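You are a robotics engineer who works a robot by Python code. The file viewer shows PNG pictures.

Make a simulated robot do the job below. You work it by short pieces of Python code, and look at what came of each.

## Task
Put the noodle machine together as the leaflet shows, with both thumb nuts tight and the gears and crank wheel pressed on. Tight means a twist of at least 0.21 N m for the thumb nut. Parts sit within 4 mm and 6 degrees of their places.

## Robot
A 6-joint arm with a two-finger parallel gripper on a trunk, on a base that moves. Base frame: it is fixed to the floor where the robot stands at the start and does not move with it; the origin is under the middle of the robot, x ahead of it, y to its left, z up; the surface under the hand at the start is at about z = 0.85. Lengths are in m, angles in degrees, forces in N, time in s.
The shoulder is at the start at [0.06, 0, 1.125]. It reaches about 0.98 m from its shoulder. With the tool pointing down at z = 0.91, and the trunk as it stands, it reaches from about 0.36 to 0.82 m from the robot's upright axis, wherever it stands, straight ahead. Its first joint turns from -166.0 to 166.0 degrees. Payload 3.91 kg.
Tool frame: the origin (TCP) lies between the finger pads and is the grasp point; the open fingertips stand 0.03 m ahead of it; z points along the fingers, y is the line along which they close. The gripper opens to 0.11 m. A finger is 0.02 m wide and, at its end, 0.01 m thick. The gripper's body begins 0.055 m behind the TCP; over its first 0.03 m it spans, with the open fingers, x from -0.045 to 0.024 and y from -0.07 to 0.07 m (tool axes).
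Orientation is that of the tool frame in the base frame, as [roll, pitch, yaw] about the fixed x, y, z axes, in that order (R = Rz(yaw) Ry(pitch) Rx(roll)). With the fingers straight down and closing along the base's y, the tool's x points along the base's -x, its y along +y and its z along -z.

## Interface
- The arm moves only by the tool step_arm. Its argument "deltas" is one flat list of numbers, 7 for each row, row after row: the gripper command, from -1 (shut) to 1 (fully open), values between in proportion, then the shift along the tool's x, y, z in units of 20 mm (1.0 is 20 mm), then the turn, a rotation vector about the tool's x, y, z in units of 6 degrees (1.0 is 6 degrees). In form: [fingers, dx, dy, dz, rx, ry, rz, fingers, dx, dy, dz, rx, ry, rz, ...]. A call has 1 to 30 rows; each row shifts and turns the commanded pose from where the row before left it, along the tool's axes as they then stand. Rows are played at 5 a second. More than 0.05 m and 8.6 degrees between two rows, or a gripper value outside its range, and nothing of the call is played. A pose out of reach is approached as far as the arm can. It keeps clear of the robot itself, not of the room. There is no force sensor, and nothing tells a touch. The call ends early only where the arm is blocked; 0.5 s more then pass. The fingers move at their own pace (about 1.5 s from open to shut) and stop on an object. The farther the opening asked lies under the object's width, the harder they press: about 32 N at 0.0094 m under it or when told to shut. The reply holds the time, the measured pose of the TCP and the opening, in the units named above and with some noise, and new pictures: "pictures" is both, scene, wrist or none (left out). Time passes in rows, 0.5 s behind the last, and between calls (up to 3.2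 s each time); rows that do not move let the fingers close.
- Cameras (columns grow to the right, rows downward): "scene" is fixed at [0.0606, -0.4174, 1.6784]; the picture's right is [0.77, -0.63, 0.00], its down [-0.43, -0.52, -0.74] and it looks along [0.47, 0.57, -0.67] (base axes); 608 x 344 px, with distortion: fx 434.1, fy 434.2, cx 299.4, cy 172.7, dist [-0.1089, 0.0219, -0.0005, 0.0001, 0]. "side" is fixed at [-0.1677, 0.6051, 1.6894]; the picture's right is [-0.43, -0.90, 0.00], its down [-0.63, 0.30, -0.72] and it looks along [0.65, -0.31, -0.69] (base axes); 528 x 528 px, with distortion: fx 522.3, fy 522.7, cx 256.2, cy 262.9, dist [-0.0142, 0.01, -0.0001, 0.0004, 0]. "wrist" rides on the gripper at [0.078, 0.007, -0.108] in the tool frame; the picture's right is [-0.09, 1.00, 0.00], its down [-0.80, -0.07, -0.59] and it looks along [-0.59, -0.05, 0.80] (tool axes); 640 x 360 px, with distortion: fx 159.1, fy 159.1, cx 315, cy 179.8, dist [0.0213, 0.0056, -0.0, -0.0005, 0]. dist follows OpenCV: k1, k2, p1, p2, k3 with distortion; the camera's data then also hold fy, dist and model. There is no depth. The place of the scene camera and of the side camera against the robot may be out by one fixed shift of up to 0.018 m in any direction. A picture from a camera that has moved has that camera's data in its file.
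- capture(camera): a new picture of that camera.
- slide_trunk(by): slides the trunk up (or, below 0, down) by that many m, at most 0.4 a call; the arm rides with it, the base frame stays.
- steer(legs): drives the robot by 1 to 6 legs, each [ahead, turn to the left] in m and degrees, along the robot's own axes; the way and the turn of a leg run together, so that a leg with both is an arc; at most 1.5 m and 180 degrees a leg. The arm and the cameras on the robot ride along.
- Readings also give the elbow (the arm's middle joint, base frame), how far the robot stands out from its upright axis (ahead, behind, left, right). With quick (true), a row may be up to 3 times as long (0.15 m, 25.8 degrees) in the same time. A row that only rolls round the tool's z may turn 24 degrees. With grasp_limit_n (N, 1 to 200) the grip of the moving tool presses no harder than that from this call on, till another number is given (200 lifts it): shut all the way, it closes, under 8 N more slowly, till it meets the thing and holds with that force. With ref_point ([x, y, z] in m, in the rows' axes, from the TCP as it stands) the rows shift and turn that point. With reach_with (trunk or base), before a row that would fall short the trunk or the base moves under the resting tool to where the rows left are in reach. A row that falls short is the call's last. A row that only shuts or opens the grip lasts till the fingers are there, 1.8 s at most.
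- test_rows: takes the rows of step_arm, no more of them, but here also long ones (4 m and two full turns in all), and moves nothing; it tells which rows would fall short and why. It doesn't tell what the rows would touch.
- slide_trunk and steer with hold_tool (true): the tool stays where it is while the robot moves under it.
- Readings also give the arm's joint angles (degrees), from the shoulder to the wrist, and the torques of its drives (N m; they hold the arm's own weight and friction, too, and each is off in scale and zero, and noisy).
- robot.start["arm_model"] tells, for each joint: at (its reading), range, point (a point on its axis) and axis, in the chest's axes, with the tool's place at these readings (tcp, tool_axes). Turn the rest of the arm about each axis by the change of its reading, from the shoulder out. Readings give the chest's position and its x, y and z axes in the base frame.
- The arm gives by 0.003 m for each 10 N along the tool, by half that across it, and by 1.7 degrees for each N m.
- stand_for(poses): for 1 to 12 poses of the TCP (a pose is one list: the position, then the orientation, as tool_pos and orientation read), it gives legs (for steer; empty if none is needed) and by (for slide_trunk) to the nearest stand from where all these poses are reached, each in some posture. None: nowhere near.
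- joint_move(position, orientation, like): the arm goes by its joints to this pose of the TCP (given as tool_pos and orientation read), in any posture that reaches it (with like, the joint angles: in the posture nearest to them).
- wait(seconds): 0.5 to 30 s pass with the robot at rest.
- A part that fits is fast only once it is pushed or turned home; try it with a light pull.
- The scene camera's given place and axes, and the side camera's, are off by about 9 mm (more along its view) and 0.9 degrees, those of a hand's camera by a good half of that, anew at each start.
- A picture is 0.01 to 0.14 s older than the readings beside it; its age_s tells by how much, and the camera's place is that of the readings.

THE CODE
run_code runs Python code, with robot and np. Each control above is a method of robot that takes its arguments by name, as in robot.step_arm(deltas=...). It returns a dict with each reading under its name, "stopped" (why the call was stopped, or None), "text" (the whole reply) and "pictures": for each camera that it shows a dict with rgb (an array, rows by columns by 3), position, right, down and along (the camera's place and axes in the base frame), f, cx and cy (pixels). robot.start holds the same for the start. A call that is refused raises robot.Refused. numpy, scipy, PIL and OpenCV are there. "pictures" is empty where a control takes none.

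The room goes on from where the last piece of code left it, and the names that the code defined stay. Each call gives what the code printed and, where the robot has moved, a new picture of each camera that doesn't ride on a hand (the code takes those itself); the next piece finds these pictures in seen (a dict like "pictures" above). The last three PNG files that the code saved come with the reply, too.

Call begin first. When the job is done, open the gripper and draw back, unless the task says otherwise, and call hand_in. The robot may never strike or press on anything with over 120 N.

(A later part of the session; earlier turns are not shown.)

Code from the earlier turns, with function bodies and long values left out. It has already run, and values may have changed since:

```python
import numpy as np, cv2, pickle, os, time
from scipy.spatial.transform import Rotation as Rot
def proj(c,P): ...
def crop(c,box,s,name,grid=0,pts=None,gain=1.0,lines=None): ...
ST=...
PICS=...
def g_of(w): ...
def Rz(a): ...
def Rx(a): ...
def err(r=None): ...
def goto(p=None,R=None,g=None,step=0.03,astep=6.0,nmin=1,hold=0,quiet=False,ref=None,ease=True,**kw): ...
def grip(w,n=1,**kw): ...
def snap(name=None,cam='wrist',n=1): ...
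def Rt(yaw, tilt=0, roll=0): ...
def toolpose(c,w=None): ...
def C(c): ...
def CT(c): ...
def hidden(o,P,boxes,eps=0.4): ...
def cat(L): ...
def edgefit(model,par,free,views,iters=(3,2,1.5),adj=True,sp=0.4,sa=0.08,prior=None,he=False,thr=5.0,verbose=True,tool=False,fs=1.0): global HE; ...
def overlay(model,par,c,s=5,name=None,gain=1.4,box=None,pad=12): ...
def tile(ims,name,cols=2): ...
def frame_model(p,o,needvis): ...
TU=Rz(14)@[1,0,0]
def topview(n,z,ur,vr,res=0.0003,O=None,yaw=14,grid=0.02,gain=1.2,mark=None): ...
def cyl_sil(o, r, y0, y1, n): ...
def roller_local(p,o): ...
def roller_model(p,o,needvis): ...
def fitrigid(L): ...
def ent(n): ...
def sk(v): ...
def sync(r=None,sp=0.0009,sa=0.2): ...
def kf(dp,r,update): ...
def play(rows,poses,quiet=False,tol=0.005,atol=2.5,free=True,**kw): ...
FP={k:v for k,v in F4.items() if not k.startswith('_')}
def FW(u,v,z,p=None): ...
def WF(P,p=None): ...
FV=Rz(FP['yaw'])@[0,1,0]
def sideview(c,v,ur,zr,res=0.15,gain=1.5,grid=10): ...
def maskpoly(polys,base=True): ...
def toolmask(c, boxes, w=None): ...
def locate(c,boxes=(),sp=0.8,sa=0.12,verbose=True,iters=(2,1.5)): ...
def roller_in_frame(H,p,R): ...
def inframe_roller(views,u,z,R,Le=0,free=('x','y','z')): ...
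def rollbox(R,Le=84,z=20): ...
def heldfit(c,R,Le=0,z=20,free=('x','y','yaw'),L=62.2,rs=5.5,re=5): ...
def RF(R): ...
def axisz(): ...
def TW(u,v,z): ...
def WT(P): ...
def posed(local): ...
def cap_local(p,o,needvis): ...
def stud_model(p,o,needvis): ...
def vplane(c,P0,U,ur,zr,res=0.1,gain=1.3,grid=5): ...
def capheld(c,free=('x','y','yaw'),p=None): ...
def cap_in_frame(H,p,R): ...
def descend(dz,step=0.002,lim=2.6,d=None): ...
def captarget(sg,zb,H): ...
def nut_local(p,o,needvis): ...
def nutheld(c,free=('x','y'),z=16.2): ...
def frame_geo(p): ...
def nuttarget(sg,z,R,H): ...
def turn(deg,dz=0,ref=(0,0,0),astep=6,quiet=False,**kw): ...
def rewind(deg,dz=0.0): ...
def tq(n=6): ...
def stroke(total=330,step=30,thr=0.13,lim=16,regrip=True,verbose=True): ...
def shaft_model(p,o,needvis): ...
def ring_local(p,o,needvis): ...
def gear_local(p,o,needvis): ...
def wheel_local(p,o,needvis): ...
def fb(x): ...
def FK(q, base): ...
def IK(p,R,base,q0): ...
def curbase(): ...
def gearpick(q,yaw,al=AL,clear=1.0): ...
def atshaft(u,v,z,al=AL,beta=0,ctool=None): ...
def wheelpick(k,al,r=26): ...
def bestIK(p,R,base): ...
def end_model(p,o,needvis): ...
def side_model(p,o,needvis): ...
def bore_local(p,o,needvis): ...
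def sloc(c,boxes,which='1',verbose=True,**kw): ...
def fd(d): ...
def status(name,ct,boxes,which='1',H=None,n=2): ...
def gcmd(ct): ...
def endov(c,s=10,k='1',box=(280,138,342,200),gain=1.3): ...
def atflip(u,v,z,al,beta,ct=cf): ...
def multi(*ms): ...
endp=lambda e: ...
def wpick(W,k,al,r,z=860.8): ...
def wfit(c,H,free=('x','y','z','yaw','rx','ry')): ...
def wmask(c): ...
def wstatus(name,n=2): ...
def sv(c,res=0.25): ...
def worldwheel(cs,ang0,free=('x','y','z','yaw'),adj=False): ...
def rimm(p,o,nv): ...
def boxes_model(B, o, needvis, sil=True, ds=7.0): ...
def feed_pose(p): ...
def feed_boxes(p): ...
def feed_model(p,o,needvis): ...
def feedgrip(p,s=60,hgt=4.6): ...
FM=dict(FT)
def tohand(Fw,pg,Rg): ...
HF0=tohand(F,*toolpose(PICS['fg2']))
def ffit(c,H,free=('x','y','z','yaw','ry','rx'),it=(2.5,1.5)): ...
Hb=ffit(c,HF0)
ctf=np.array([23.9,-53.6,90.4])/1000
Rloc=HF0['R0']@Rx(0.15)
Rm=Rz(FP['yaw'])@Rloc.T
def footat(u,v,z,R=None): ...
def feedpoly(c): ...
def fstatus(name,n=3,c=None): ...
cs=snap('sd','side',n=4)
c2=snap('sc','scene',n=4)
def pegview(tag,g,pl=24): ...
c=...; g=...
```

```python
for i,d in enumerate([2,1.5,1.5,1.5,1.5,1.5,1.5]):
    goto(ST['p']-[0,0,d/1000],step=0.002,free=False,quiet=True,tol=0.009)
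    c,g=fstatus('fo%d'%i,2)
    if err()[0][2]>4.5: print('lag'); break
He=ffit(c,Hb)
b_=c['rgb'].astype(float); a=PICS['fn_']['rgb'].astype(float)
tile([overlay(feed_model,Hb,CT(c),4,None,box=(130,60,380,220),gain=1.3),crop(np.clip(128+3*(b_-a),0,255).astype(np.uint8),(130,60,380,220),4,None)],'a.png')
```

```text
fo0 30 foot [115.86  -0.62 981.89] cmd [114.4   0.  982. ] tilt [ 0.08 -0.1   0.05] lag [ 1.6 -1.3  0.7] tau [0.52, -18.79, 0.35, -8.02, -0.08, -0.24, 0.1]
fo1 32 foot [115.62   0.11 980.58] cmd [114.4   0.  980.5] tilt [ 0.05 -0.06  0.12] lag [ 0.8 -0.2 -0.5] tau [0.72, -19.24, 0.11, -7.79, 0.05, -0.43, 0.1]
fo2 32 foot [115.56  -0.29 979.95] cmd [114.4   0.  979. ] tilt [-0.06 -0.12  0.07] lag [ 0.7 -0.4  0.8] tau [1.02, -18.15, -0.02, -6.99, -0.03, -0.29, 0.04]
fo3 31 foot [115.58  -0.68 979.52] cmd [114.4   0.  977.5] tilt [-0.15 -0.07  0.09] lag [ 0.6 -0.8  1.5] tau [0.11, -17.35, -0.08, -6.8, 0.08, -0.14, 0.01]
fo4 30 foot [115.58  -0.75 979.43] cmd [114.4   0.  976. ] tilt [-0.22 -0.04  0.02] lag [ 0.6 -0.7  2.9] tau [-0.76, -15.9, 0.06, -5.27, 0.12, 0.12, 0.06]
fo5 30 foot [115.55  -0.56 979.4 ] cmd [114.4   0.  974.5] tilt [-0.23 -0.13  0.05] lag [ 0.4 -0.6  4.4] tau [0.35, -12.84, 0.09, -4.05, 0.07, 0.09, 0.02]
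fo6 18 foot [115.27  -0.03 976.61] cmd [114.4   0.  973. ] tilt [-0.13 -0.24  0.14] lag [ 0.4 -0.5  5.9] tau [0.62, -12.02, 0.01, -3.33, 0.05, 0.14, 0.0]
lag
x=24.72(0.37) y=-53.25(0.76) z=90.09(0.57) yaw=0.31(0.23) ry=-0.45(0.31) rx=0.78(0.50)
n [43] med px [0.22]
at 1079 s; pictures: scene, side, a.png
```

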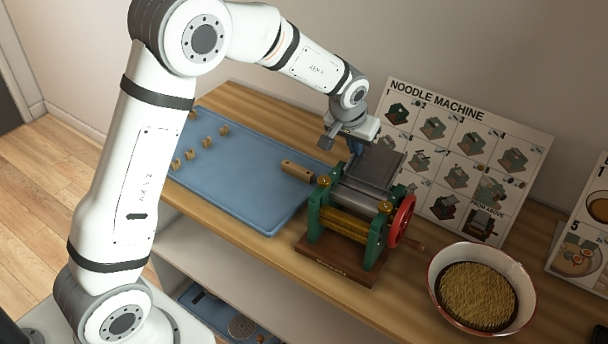

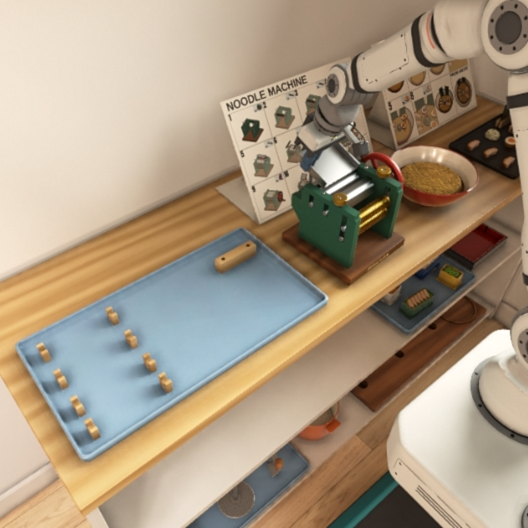

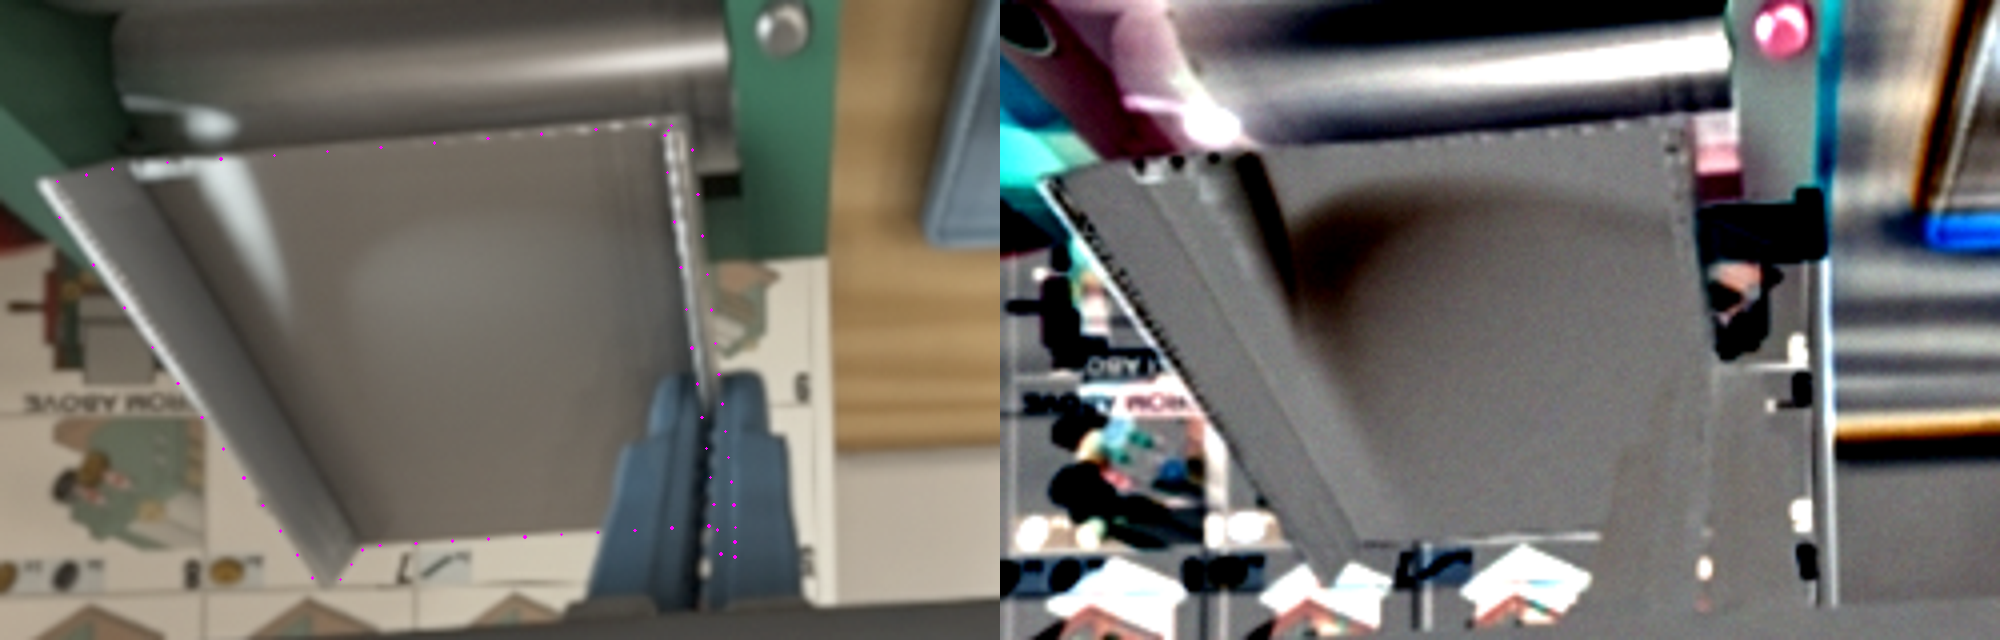

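```python
goto(footat(114.6,-0.2,979.0),Rm,step=0.002,free=False,tol=0.008)
grip(0.014,n=3,free=False)
c=snap('fr0',n=4); Hf=ffit(c,Hb)
goto(ST['p']-ST['R'][:,2]*0.02,step=0.005,free=False,quiet=True)
goto(ST['p']-ST['R'][:,2]*0.04,step=0.015,quiet=True)
goto(FW(40,0,1130),RF(Rt(0,20)),g=g_of(0.11),step=0.02,astep=4,hold=1)
c=snap('fr1',n=5); crop(c,(160,0,480,230),5,'a.png',gain=1.4)
```

```text
t 1080.2 pos [0.6372, 0.0904, 1.0715] err mm [ 0.6 -0.3 -0.1] deg [-0.1 -0.3  0.2] w 0.0025 q [9.2, 25.8, 0.0, 103.5, 9.5, 29.9, -20.7] tau [0.16, -17.56, 0.03, -7.44, 0.11, -0.16, 0.08] 
t 1081.4 pos [0.6376, 0.0905, 1.0715] err mm [ 1.  -0.2 -0.1] deg [-0.1 -0.1  0.2] w 0.0133 q [9.2, 25.9, 0.0, 103.4, 9.5, 30.1, -20.6] tau [0.19, -18.35, 0.03, -7.46, 0.16, -0.4, 0.04] 
x=24.40(0.36) y=-53.60(0.61) z=90.12(0.47) yaw=-0.21(0.20) ry=-1.78(0.29) rx=0.85(0.40)
n [41] med px [0.21]
t 1085.9 pos [0.5919, 0.0203, 1.1294] err mm [-0.  -0.2 -0.2] deg [ 0.1 -0.2  0.3] w 0.1102 q [17.2, 16.5, 0.0, 107.5, 12.0, 37.8, -29.7] tau [0.61, -15.73, 0.11, -7.85, 0.22, -0.48, 0.0]
at 1086 s; pictures: scene, side, a.png
```

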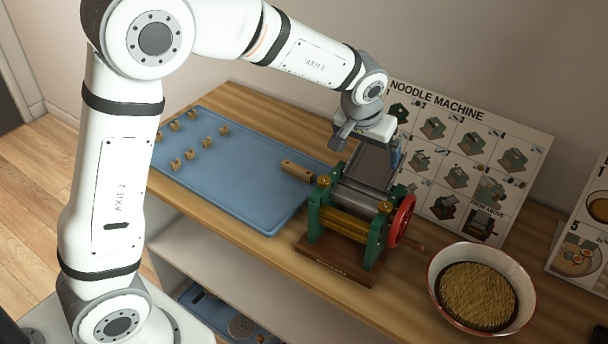

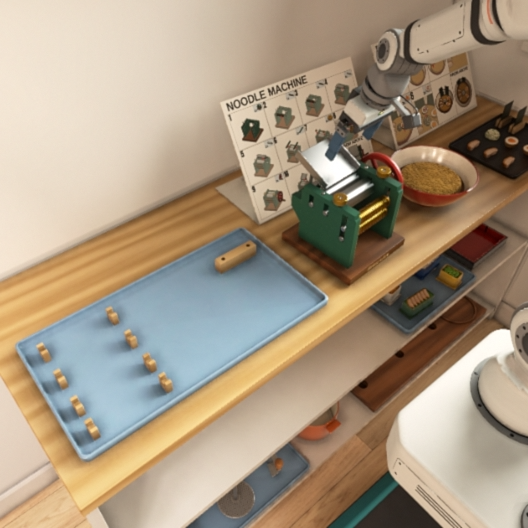

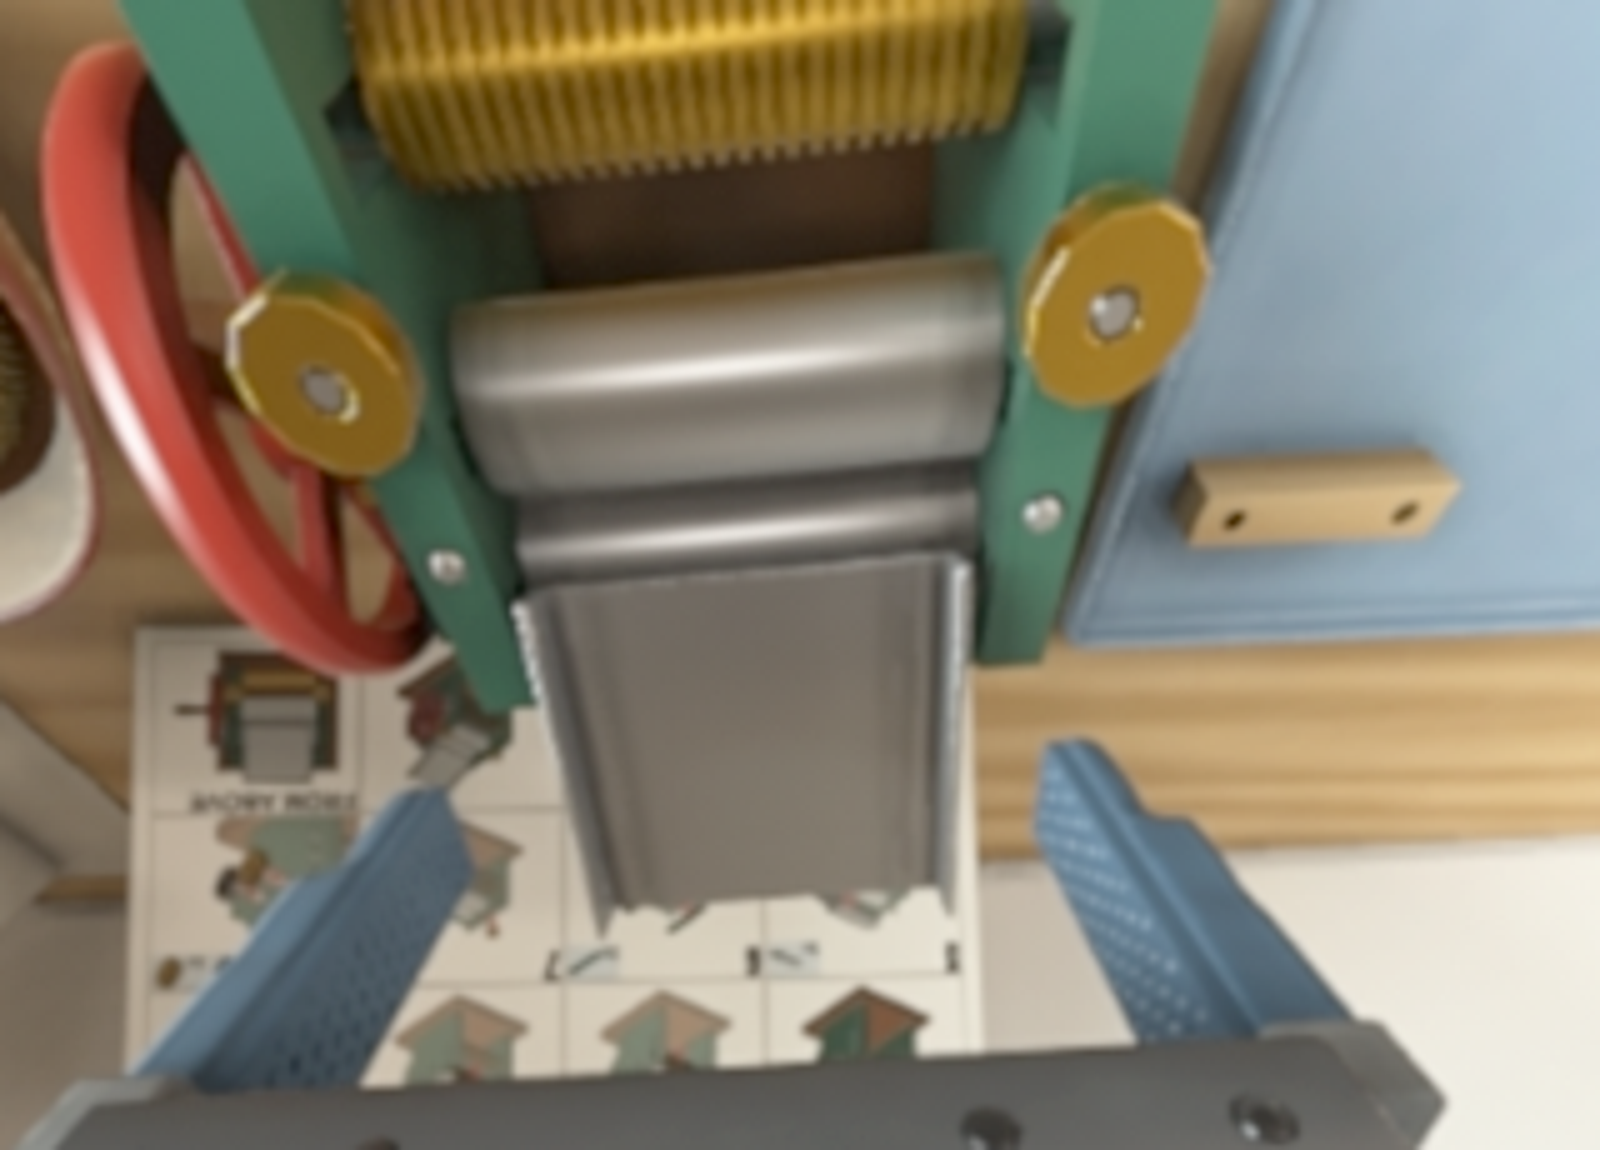

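```python
goto(FW(30,120,1140),RF(Rt(-45,10)),step=0.025,astep=6,quiet=True)
goto(FW(70,165,1080),RF(Rt(-90,30)),step=0.02,astep=5,quiet=True,hold=1); snap('fv0',n=5)
goto(FW(80,140,1030),RF(Rt(-88,52)),step=0.015,astep=4,hold=1); snap('fv1',n=5)
goto(FW(20,140,1025),RF(Rt(-80,52)),step=0.015,astep=4,hold=1); snap('fv2',n=5)
o_=FW(115.5,0,979.4)*1000; FM.update(x=o_[0],y=o_[1],z=o_[2],yaw=FP['yaw'],ry=-2,rx=0,holder=0,foot=0)
vs=['fr1','fv0','fv1','fv2']
for n in vs: PICS[n]['mask']=toolmask(PICS[n],[])
F=edgefit(feed_model,FM,['x','y','z','yaw','ry','rx'],vs,iters=(2,1.5),sp=0.5,sa=0.1); print(WF(np.array([F['x'],F['y'],F['z']])/1000))
tile([crop(PICS[n],(190,20,430,225),4,None,gain=1.5).rotate(180) for n in('fv1','fv2')],'a.png')
```

```text
t 1092.7 pos [0.5883, 0.1651, 1.0301] err mm [ 0.6 -0.9  0.4] deg [ 0.1 -0.  -0. ] w 0.1102 q [-17.3, 40.5, 0.0, 97.3, -55.7, 69.4, 135.2] tau [0.05, -21.67, -0.02, -5.76, -0.48, 0.4, 0.0] 
t 1094.2 pos [0.5323, 0.1481, 1.0252] err mm [1.7 0.2 0.5] deg [-0.1 -0.2  0. ] w 0.1102 q [-19.2, 33.1, 0.0, 113.6, -63.3, 61.7, 141.7] tau [0.08, -18.51, 0.04, -5.39, -0.36, 0.65, 0.02] 
x=663.32(0.46) y=43.66(0.57) z=978.12(0.38) yaw=17.52(0.19) ry=-3.25(0.30) rx=0.83(0.27)
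n [49, 43, 42, 33] med px [0.28, 0.31, 0.45, 0.33]
[115.0497   0.3874 978.472 ]
at 1094 s; pictures: scene, side, a.png
```

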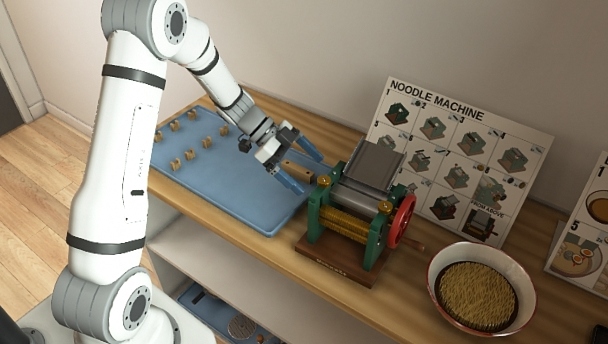

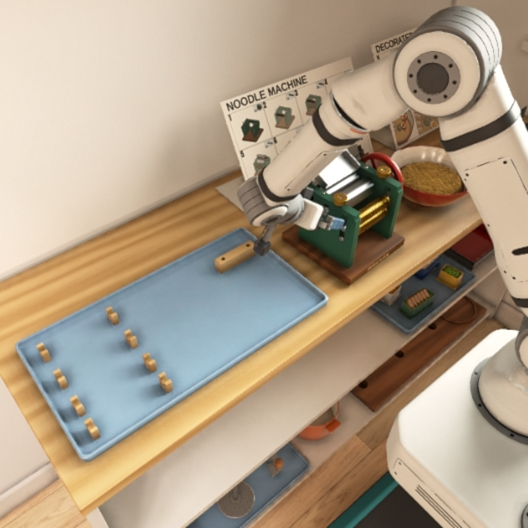

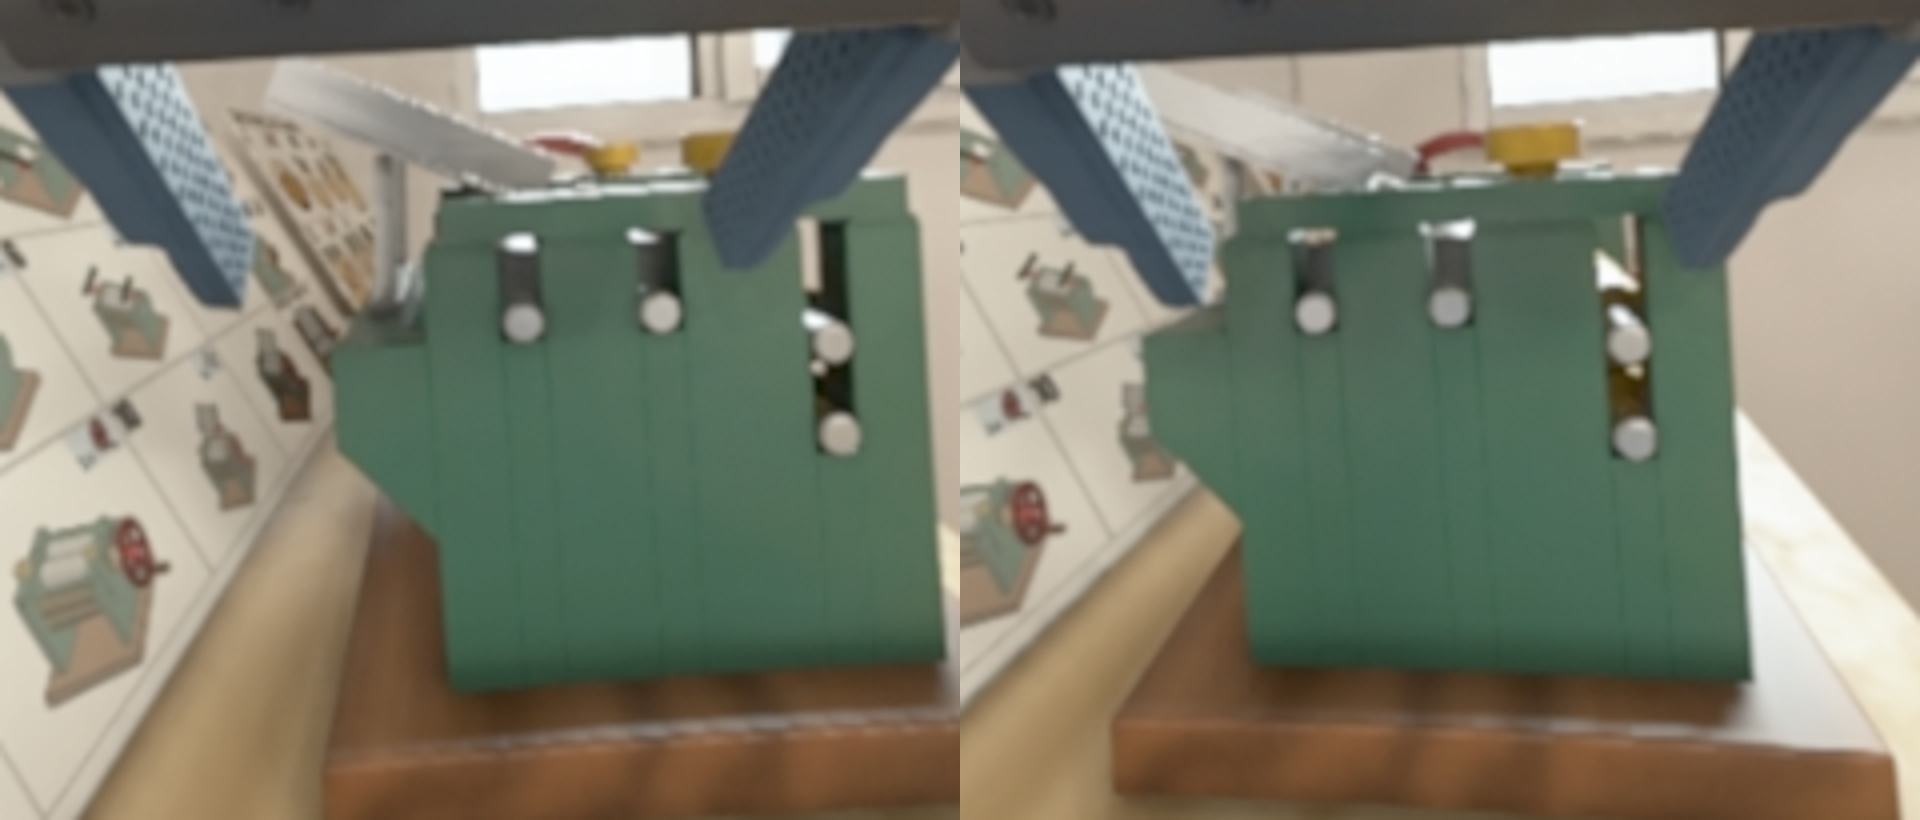

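```python
goto(FW(110,135,1050),RF(Rt(-92,52)),step=0.015,astep=4,hold=1); snap('fv3',n=6)
goto(FW(105,130,1085),RF(Rt(-92,40)),step=0.015,astep=4,hold=1); snap('fv4',n=6)
vs=['fr1','fv0','fv3','fv4']
for n in vs: PICS[n]['mask']=toolmask(PICS[n],[])
occ=[((-52,63,874),(96,81,1023)),((96,-80,950),(127,80,980))]
def feed_occ(p,o,nv):
    P,T,V=feed_model(p,o,nv)
    if nv:
        Rr=Rz(FP['yaw']); t=np.array([FP['x'],FP['y'],0]); V=V&~hidden(Rr.T@(o*1000-t),(P*1000-t)@Rr,occ,-1)
    return P,T,V
feed_occ.viewdep=True
F=edgefit(feed_occ,{**FM,'foot':1},['x','y','z','yaw','ry','rx'],vs,iters=(2,1.5,1.2),sp=0.5,sa=0.1); print(WF(np.array([F['x'],F['y'],F['z']])/1000))
Rr,t=feed_pose(F); print('plate centre off nominal', (Rz(-FP['yaw'])@(Rr@[-8,0,58]+t-FW(115.3,0,979.3)*1000)-[-8,0,58]).round(2))
tile([overlay(feed_occ,F,F['_cams'][i],7,None,pad=14,gain=1.3).rotate(180) for i in (2,3)],'a.png',cols=2)
```

```text
t 1096.3 pos [0.619, 0.1713, 1.0502] err mm [1.2 0.8 0.5] deg [0.1 0.3 0.1] w 0.1102 q [-15.8, 43.1, 0.0, 88.0, -52.3, 74.7, 130.3] tau [0.02, -22.63, 0.19, -6.79, -0.67, 0.43, 0.02] 
t 1097.8 pos [0.614, 0.1631, 1.0844] err mm [-0.5 -1.  -0.2] deg [ 0.  -0.1  0.2] w 0.1102 q [-12.8, 36.3, 0.0, 88.9, -42.4, 69.7, 121.2] tau [0.76, -21.44, 0.06, -7.49, -0.57, 0.32, 0.04] 
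x=661.69(0.38) y=43.83(0.51) z=978.11(0.34) yaw=17.33(0.17) ry=-2.16(0.20) rx=1.06(0.19)
n [46, 46, 46, 59] med px [0.32, 0.33, 0.31, 0.29]
[113.5471   1.0494 978.459 ]
plate centre off nominal [-3.94  0.03 -1.19]
at 1098 s; pictures: scene, side, a.png
```

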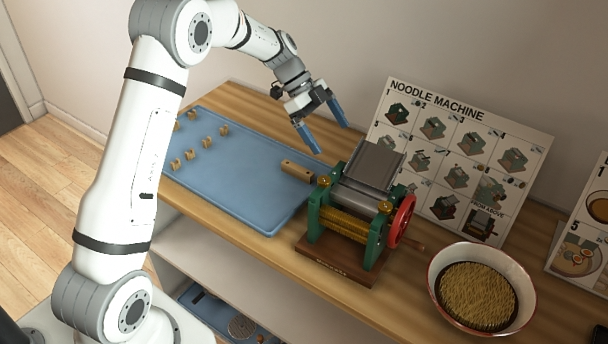

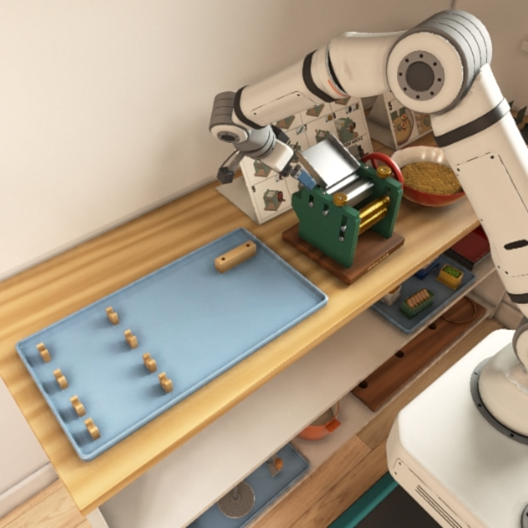

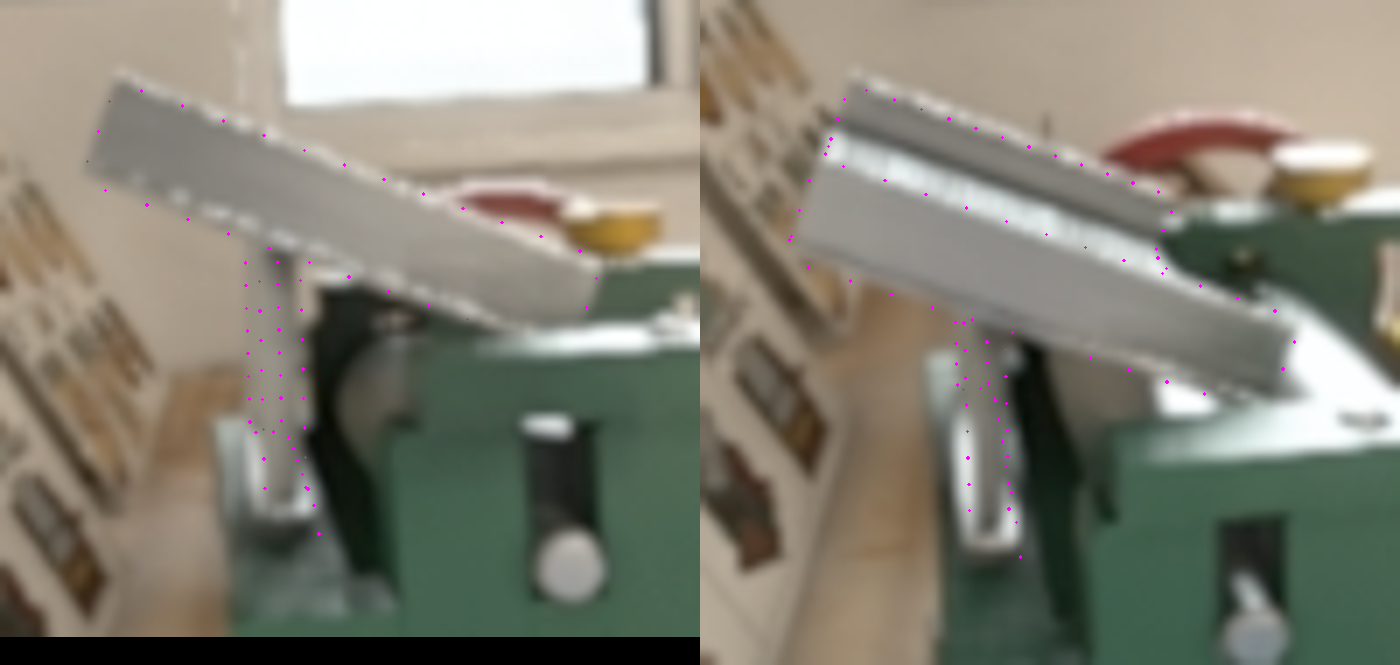

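```python
goto(FW(70,140,1140),RF(Rt(-70,20)),step=0.02,astep=5,quiet=True)
goto(FW(70,80,1150),RF(Rt(-10,18)),g=g_of(0.016),step=0.02,astep=6,quiet=True)
Rl=Rot.from_rotvec(FV*np.radians(-2.1)).as_matrix()@Rm
pl=footat(114.6,-0.2,979.8,Rl)
goto(pl-Rl[:,2]*0.04,Rl,step=0.015,astep=4,quiet=True)
goto(pl-Rl[:,2]*0.02,Rl,step=0.008,hold=1)
c,g=fstatus('fs0',3)
Ht=dict(Hb); Ht['z']+=20; Ht=ffit(c,Ht,free=('x','y','z'))
goto(pl-Rl[:,2]*0.001,Rl,step=0.004,free=False)
c,g=fstatus('fs1',4); Ht=ffit(c,Hb)
overlay(feed_model,Hb,CT(c),6,'a.png',box=(130,60,380,220),gain=1.3)
```

```text
t 1104.9 pos [0.6263, 0.0873, 1.0905] err mm [0.5 0.  0.2] deg [-0.1  0.   0.2] w 0.0161 q [9.7, 22.5, 0.0, 106.1, 11.2, 28.9, -22.6] tau [0.14, -16.96, 0.14, -7.85, 0.1, -0.55, 0.05] 
fs0 27 foot [107.62  -0.39 997.99] cmd [106.66  -0.22 998.15] tilt [-0.09 -2.08  0.16] lag [ 0.5 -0.1  0.2] tau [0.14, -16.96, 0.14, -7.85, 0.1, -0.55, 0.05]
x=25.21(0.11) y=-54.27(0.17) z=110.75(0.39)
n [49] med px [0.36]
t 1106.5 pos [0.6328, 0.0891, 1.0725] err mm [-0.2 -0.5 -0.3] deg [-0.1  0.   0.2] w 0.0161 q [9.4, 24.9, 0.0, 105.7, 11.7, 27.0, -22.9] tau [0.11, -18.26, -0.01, -7.14, 0.2, -0.51, 0.01] 
fs1 27 foot [114.75   0.05 980.16] cmd [114.2   -0.2  980.72] tilt [-0.02 -2.05  0.16] lag [-0.4 -0.4 -0.3] tau [0.11, -18.26, -0.01, -7.14, 0.2, -0.51, 0.01]
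x=23.86(0.38) y=-54.46(0.71) z=91.08(0.53) yaw=0.15(0.21) ry=-1.48(0.32) rx=0.45(0.45)
n [49] med px [0.19]
at 1106 s; pictures: scene, side, a.png
```

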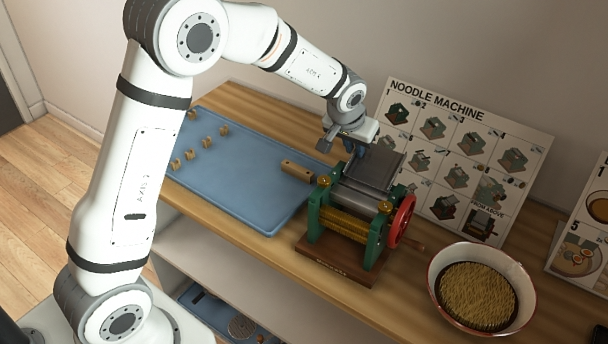

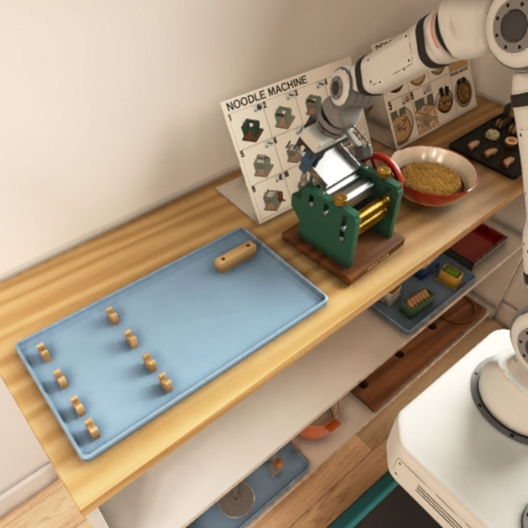

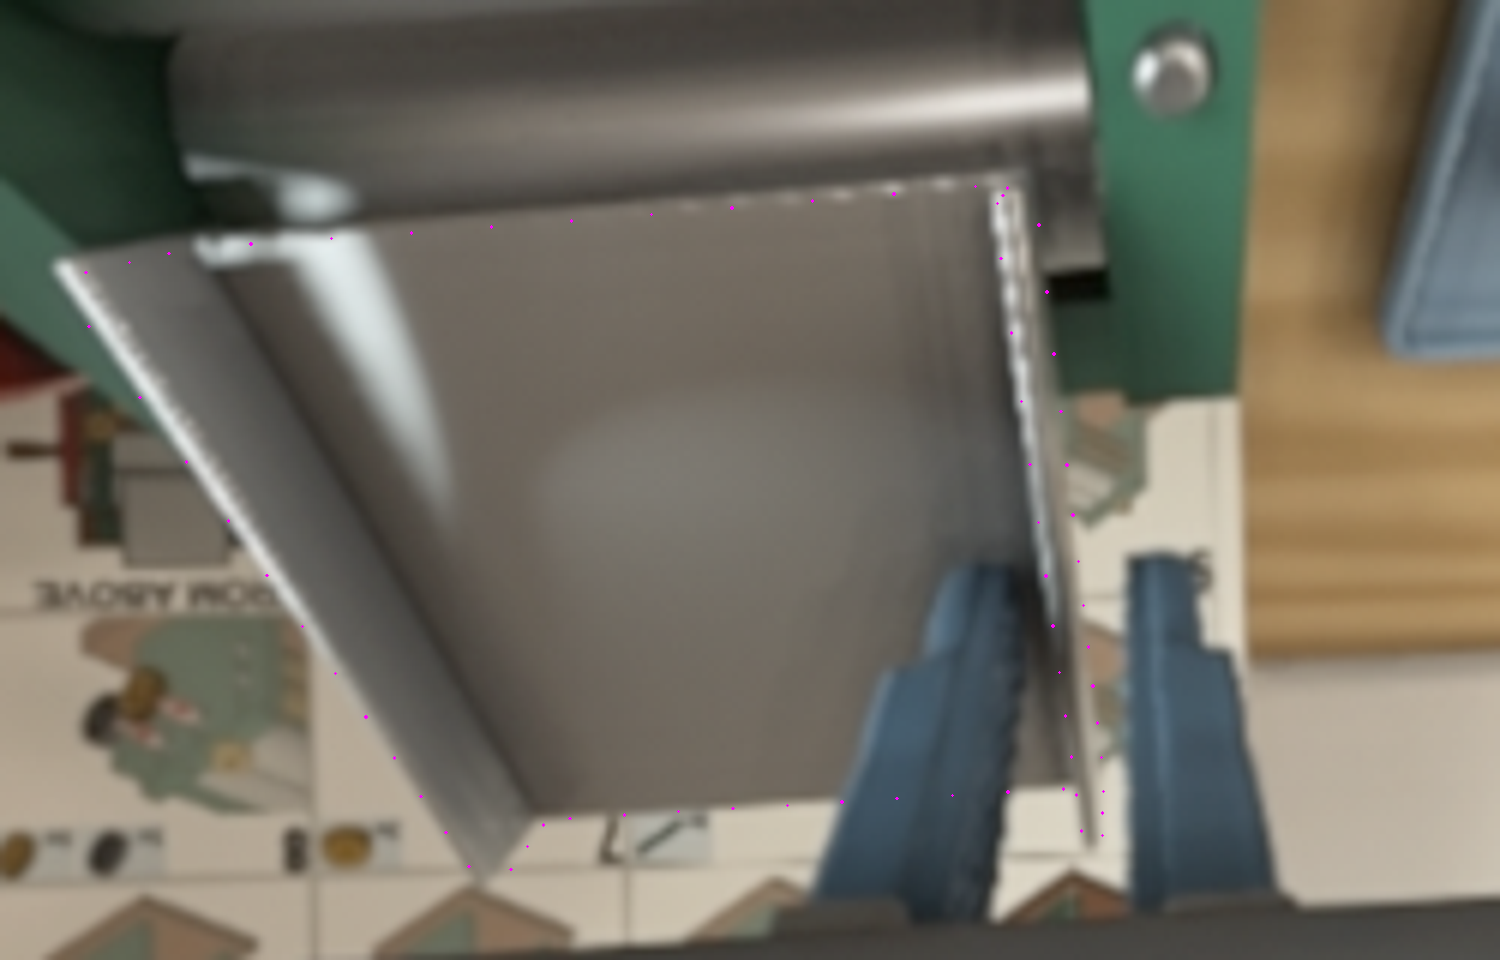

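```python
goto(ST['p']+fd([-0.5,-0.3,-0.5]),step=0.002,free=False,quiet=True)
grip(0.008,n=1,free=False,quiet=True); grip(0.0,n=3,free=False)
c,g=fstatus('ft_a',5); Ha2=ffit(c,Hb)
def feedworld(c,H):
    p,R=toolpose(c); Rr,t=feed_pose(H); Rw=Rz(-FP['yaw'])@R@Rr; rv=np.degrees(Rot.from_matrix(Rw).as_rotvec())
    pc=WF(p+R@(Rr@np.array([-8,0,58])+t)/1000); print('  tray tilt',rv.round(2),'foot',WF(p+R@t/1000).round(2),'plate centre off',(pc-[115.3-8,0,979.3+58]).round(2))
feedworld(PICS['fo3'],ffit(PICS['fo3'],Hb)); feedworld(c,Ha2)
foot=ST['p']+ST['R']@ctf
Rn=Rot.from_rotvec(FV*np.radians(2.8)).as_matrix()@ST['R']
goto(foot+fd([0.5,0,0.8])-Rn@ctf,Rn,ref=ctf,astep=0.6,free=False)
c,g=fstatus('ft_b',4); feedworld(c,ffit(c,Hb))
goto(ST['p']+fd([1.5,0,0]),step=0.001,free=False,quiet=True)
c,g=fstatus('ft_c',4); feedworld(c,ffit(c,Hb))
goto(ST['p']+fd([0,0,-2.0]),step=0.001,free=False,quiet=True)
c,g=fstatus('ft_d',4); feedworld(c,ffit(c,Hb))
```

```text
t 1108.9 pos [0.6337, 0.091, 1.0721] err mm [ 1.1  1.9 -0.2] deg [-0.1 -0.1  0.1] w 0.0025 q [9.5, 24.8, 0.0, 105.7, 11.7, 27.1, -23.1] tau [0.15, -17.87, -0.11, -7.61, 0.11, -0.47, 0.04] 
ft_a 27 foot [114.63  -0.54 980.09] cmd [113.7   -0.5  980.22] tilt [-0.08 -2.06  0.1 ] lag [ 1.6  1.4 -0.2] tau [0.15, -17.87, -0.11, -7.61, 0.11, -0.47, 0.04]
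x=23.51(0.42) y=-54.14(0.97) z=91.37(0.71) yaw=0.13(0.26) ry=-1.59(0.34) rx=0.31(0.61)
n [45] med px [0.22]
x=24.74(0.37) y=-52.98(0.79) z=90.09(0.60) yaw=0.43(0.23) ry=-0.44(0.30) rx=0.94(0.51)
n [43] med px [0.21]
  tray tilt [ 0.64 -0.5   0.52] foot [114.68  -0.07 979.5 ] plate centre off [-1.12 -0.79  0.12]
  tray tilt [ 0.08 -3.65  0.24] foot [115.37  -1.07 979.36] plate centre off [-3.61 -1.19 -0.57]
t 1110.5 pos [0.6384, 0.0913, 1.0733] err mm [ 1.   0.6 -0.4] deg [-0.1  0.1 -0.1] w 0.0025 q [9.2, 26.1, 0.0, 102.7, 9.0, 31.4, -20.1] tau [0.12, -19.98, 0.0, -7.77, 0.09, -0.49, 0.05] 
ft_b 31 foot [114.76  -0.56 979.83] cmd [114.2   -0.5  981.02] tilt [-0.01  0.82  0.04] lag [ 1.1  0.3 -0.4] tau [0.12, -19.98, 0.0, -7.77, 0.09, -0.49, 0.05]
x=23.72(0.37) y=-53.15(0.82) z=90.58(0.62) yaw=0.41(0.24) ry=-1.51(0.31) rx=0.81(0.53)
n [43] med px [0.19]
  tray tilt [ 0.67 -0.69  0.46] foot [114.99  -0.11 979.73] plate centre off [-1.01 -0.85  0.32]
ft_c 30 foot [115.55   0.23 980.01] cmd [115.7   -0.5  981.02] tilt [0.08 0.82 0.03] lag [-0.7  0.6 -1.6] tau [0.02, -19.55, 0.01, -8.77, 0.15, -0.62, -0.06]
x=23.69(0.38) y=-53.08(0.77) z=90.71(0.58) yaw=0.36(0.23) ry=-1.55(0.32) rx=0.89(0.51)
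n [44] med px [0.21]
  tray tilt [ 0.82 -0.73  0.4 ] foot [115.86   0.75 979.79] plate centre off [-0.18 -0.14  0.38]
ft_d 35 foot [115.66   0.21 979.59] cmd [115.7   -0.5  979.02] tilt [-0.12  0.74  0.02] lag [-0.9  1.  -0.1] tau [0.4, -18.15, 0.11, -7.12, 0.16, -0.57, 0.02]
x=23.59(0.42) y=-53.45(0.93) z=90.74(0.69) yaw=0.32(0.25) ry=-1.63(0.34) rx=0.66(0.59)
n [43] med px [0.21]
  tray tilt [ 0.4  -0.89  0.35] foot [116.07   0.36 979.38] plate centre off [-0.13 -0.09 -0.05]
at 1112 s; pictures: scene, side
```

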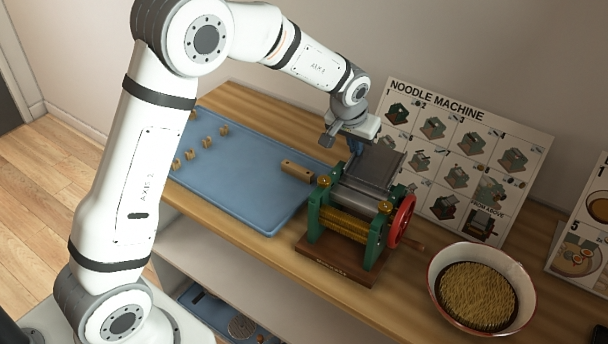

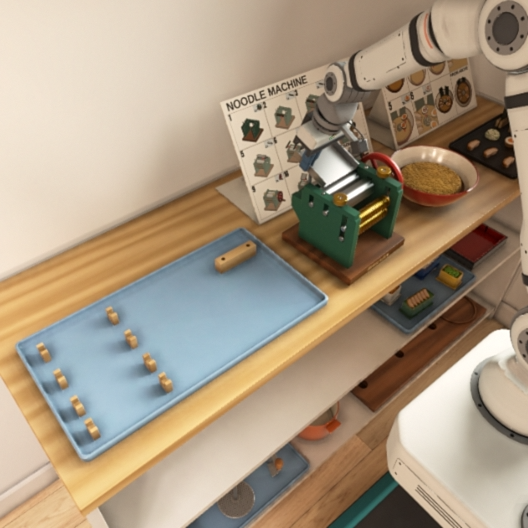

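```python
goto(ST['p']+fd([0,0,1.0]),step=0.001,free=False,quiet=True)
goto(ST['p']+fd([1.5,0,0]),step=0.001,free=False,quiet=True)
c,g=fstatus('ft_e',4); feedworld(c,ffit(c,Hb))
goto(ST['p']+fd([0,0,-1.3]),step=0.001,free=False,quiet=True)
c,g=fstatus('ft_f',4); feedworld(c,ffit(c,Hb))
grip(0.014,n=3,free=False,quiet=True)
c,g=fstatus('ft_g',4); feedworld(c,ffit(c,Hb))
for k in range(2):
    r=robot.wait(seconds=10 if k==0 else 25); ST['last']=r
    c,g=fstatus('ft_h%d'%k,4); feedworld(c,ffit(c,Hb))
```

```text
ft_e 30 foot [115.52   0.16 979.72] cmd [117.2   -0.5  980.02] tilt [-0.05  1.01  0.11] lag [-1.8  0.6 -1. ] tau [0.29, -17.98, 0.18, -8.74, 0.08, -0.99, 0.08]
x=23.72(0.40) y=-53.21(0.91) z=90.51(0.69) yaw=0.39(0.25) ry=-1.52(0.33) rx=0.76(0.58)
n [42] med px [0.21]
  tray tilt [ 0.58 -0.5   0.5 ] foot [115.73   0.55 979.67] plate centre off [-0.07 -0.11  0.3 ]
ft_f 31 foot [115.57   0.14 979.67] cmd [117.2   -0.5  978.72] tilt [-0.06  1.02  0.11] lag [-1.8  0.6  0.3] tau [0.25, -17.1, -0.1, -7.6, 0.17, -1.08, 0.03]
x=23.72(0.40) y=-53.24(0.92) z=90.51(0.69) yaw=0.39(0.25) ry=-1.52(0.33) rx=0.74(0.58)
n [42] med px [0.21]
  tray tilt [ 0.55 -0.5   0.5 ] foot [115.78   0.51 979.63] plate centre off [-0.03 -0.12  0.25]
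ft_g 32 foot [117.54   0.29 978.8 ] cmd [117.2   -0.5  978.72] tilt [0.23 0.57 0.1 ] lag [ 0.4 -0.3  1.2] tau [0.52, -17.8, -0.04, -6.97, 0.1, -0.33, 0.08]
x=24.47(0.44) y=-56.76(0.92) z=91.00(0.67) yaw=-0.79(0.26) ry=-1.19(0.31) rx=-0.97(0.61)
n [37] med px [0.26]
  tray tilt [-0.91 -0.61 -0.69] foot [117.22  -2.86 978.02] plate centre off [ 1.31 -1.85 -1.38]
ft_h0 32 foot [117.51   0.28 978.81] cmd [117.2   -0.5  978.72] tilt [0.23 0.58 0.11] lag [ 0.4 -0.3  1.2] tau [0.43, -17.73, 0.12, -7.02, 0.09, -0.33, 0.06]
x=24.34(0.43) y=-57.22(0.89) z=91.36(0.64) yaw=-0.89(0.26) ry=-1.20(0.32) rx=-1.25(0.59)
n [37] med px [0.23]
  tray tilt [-1.19 -0.62 -0.79] foot [117.44  -3.34 977.75] plate centre off [ 1.53 -2.02 -1.66]
ft_h1 30 foot [117.52   0.24 978.8 ] cmd [117.2   -0.5  978.72] tilt [0.22 0.58 0.11] lag [ 0.4 -0.3  1.1] tau [0.28, -17.66, 0.34, -6.86, 0.07, -0.32, 0.08]
x=24.93(0.36) y=-55.05(0.73) z=89.77(0.54) yaw=-0.43(0.22) ry=-1.16(0.30) rx=0.04(0.47)
n [42] med px [0.22]
  tray tilt [ 0.1  -0.58 -0.32] foot [116.33  -1.21 979.01] plate centre off [ 0.44 -1.27 -0.37]
at 1150 s; pictures: scene, side
```

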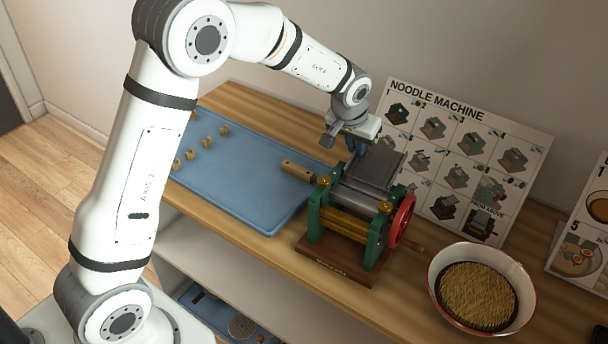

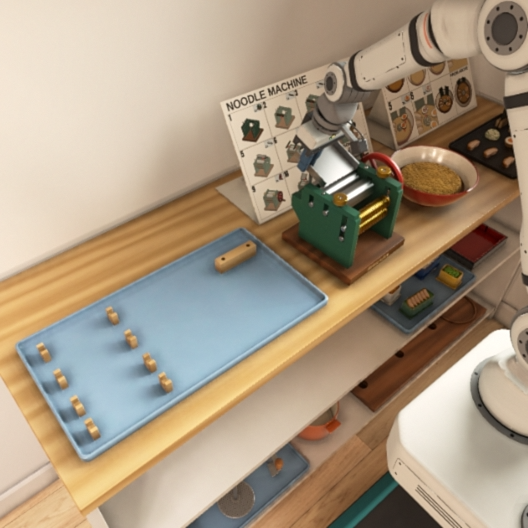

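```python
goto(ST['p']-ST['R'][:,2]*0.022,step=0.004,free=False,quiet=True,hold=2)
c,g=fstatus('fu0',5); Ht=dict(Hb); Ht['z']+=22; Ht['x']+=1; feedworld(c,ffit(c,Ht))
goto(ST['p']-ST['R'][:,2]*0.04,step=0.015,quiet=True)
goto(FW(40,0,1130),RF(Rt(0,20)),g=g_of(0.11),step=0.02,astep=4,hold=1)
c=snap('fu1',n=5); c['mask']=toolmask(c,[])
for n in ('fr1','fu1'):
    cc_=PICS[n]; locate(cc_,[((-60,-58,40),(60,58,140))] if False else [],verbose=False)
    F=edgefit(feed_occ,{**FM,'ry':-1.5},['x','ry'],[cc_],adj=False,iters=(2,1.5),prior={'x':(FM['x'],0.3)}); print(n,F['ry'])
tile([crop(PICS[n],(230,70,400,200),5.5,None,gain=1.4,grid=10) for n in('fr1','fu1')],'a.png')
```

```text
fu0 32 foot [109.54   0.1  998.15] cmd [109.41  -0.51 999.29] tilt [0.23 0.68 0.08] lag [-0.3 -1.  -0.3] tau [0.35, -17.69, -0.01, -7.68, 0.15, -0.4, 0.04]
x=24.44(0.51) y=-54.23(0.83) z=111.47(0.67) yaw=0.99(0.34) ry=-0.53(0.45) rx=0.30(0.56)
n [38] med px [0.35]
  tray tilt [0.39 0.15 1.07] foot [116.5   -0.43 978.25] plate centre off [ 1.36 -0.97 -1.03]
t 1154.6 pos [0.5928, 0.0198, 1.1288] err mm [ 0.8 -0.7 -0.8] deg [ 0.3 -0.   0.1] w 0.1097 q [17.3, 16.6, 0.0, 107.5, 12.2, 37.8, -29.8] tau [0.05, -15.79, 0.03, -7.83, 0.1, -0.3, 0.12] 
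x=664.04(0.27) ry=-4.48(0.29)
n [45] med px [0.56]
fr1 -4.478653013983206
x=664.18(0.27) ry=-1.90(0.25)
n [51] med px [0.4]
fu1 -1.9016749823184267
at 1155 s; pictures: scene, side, a.png
```

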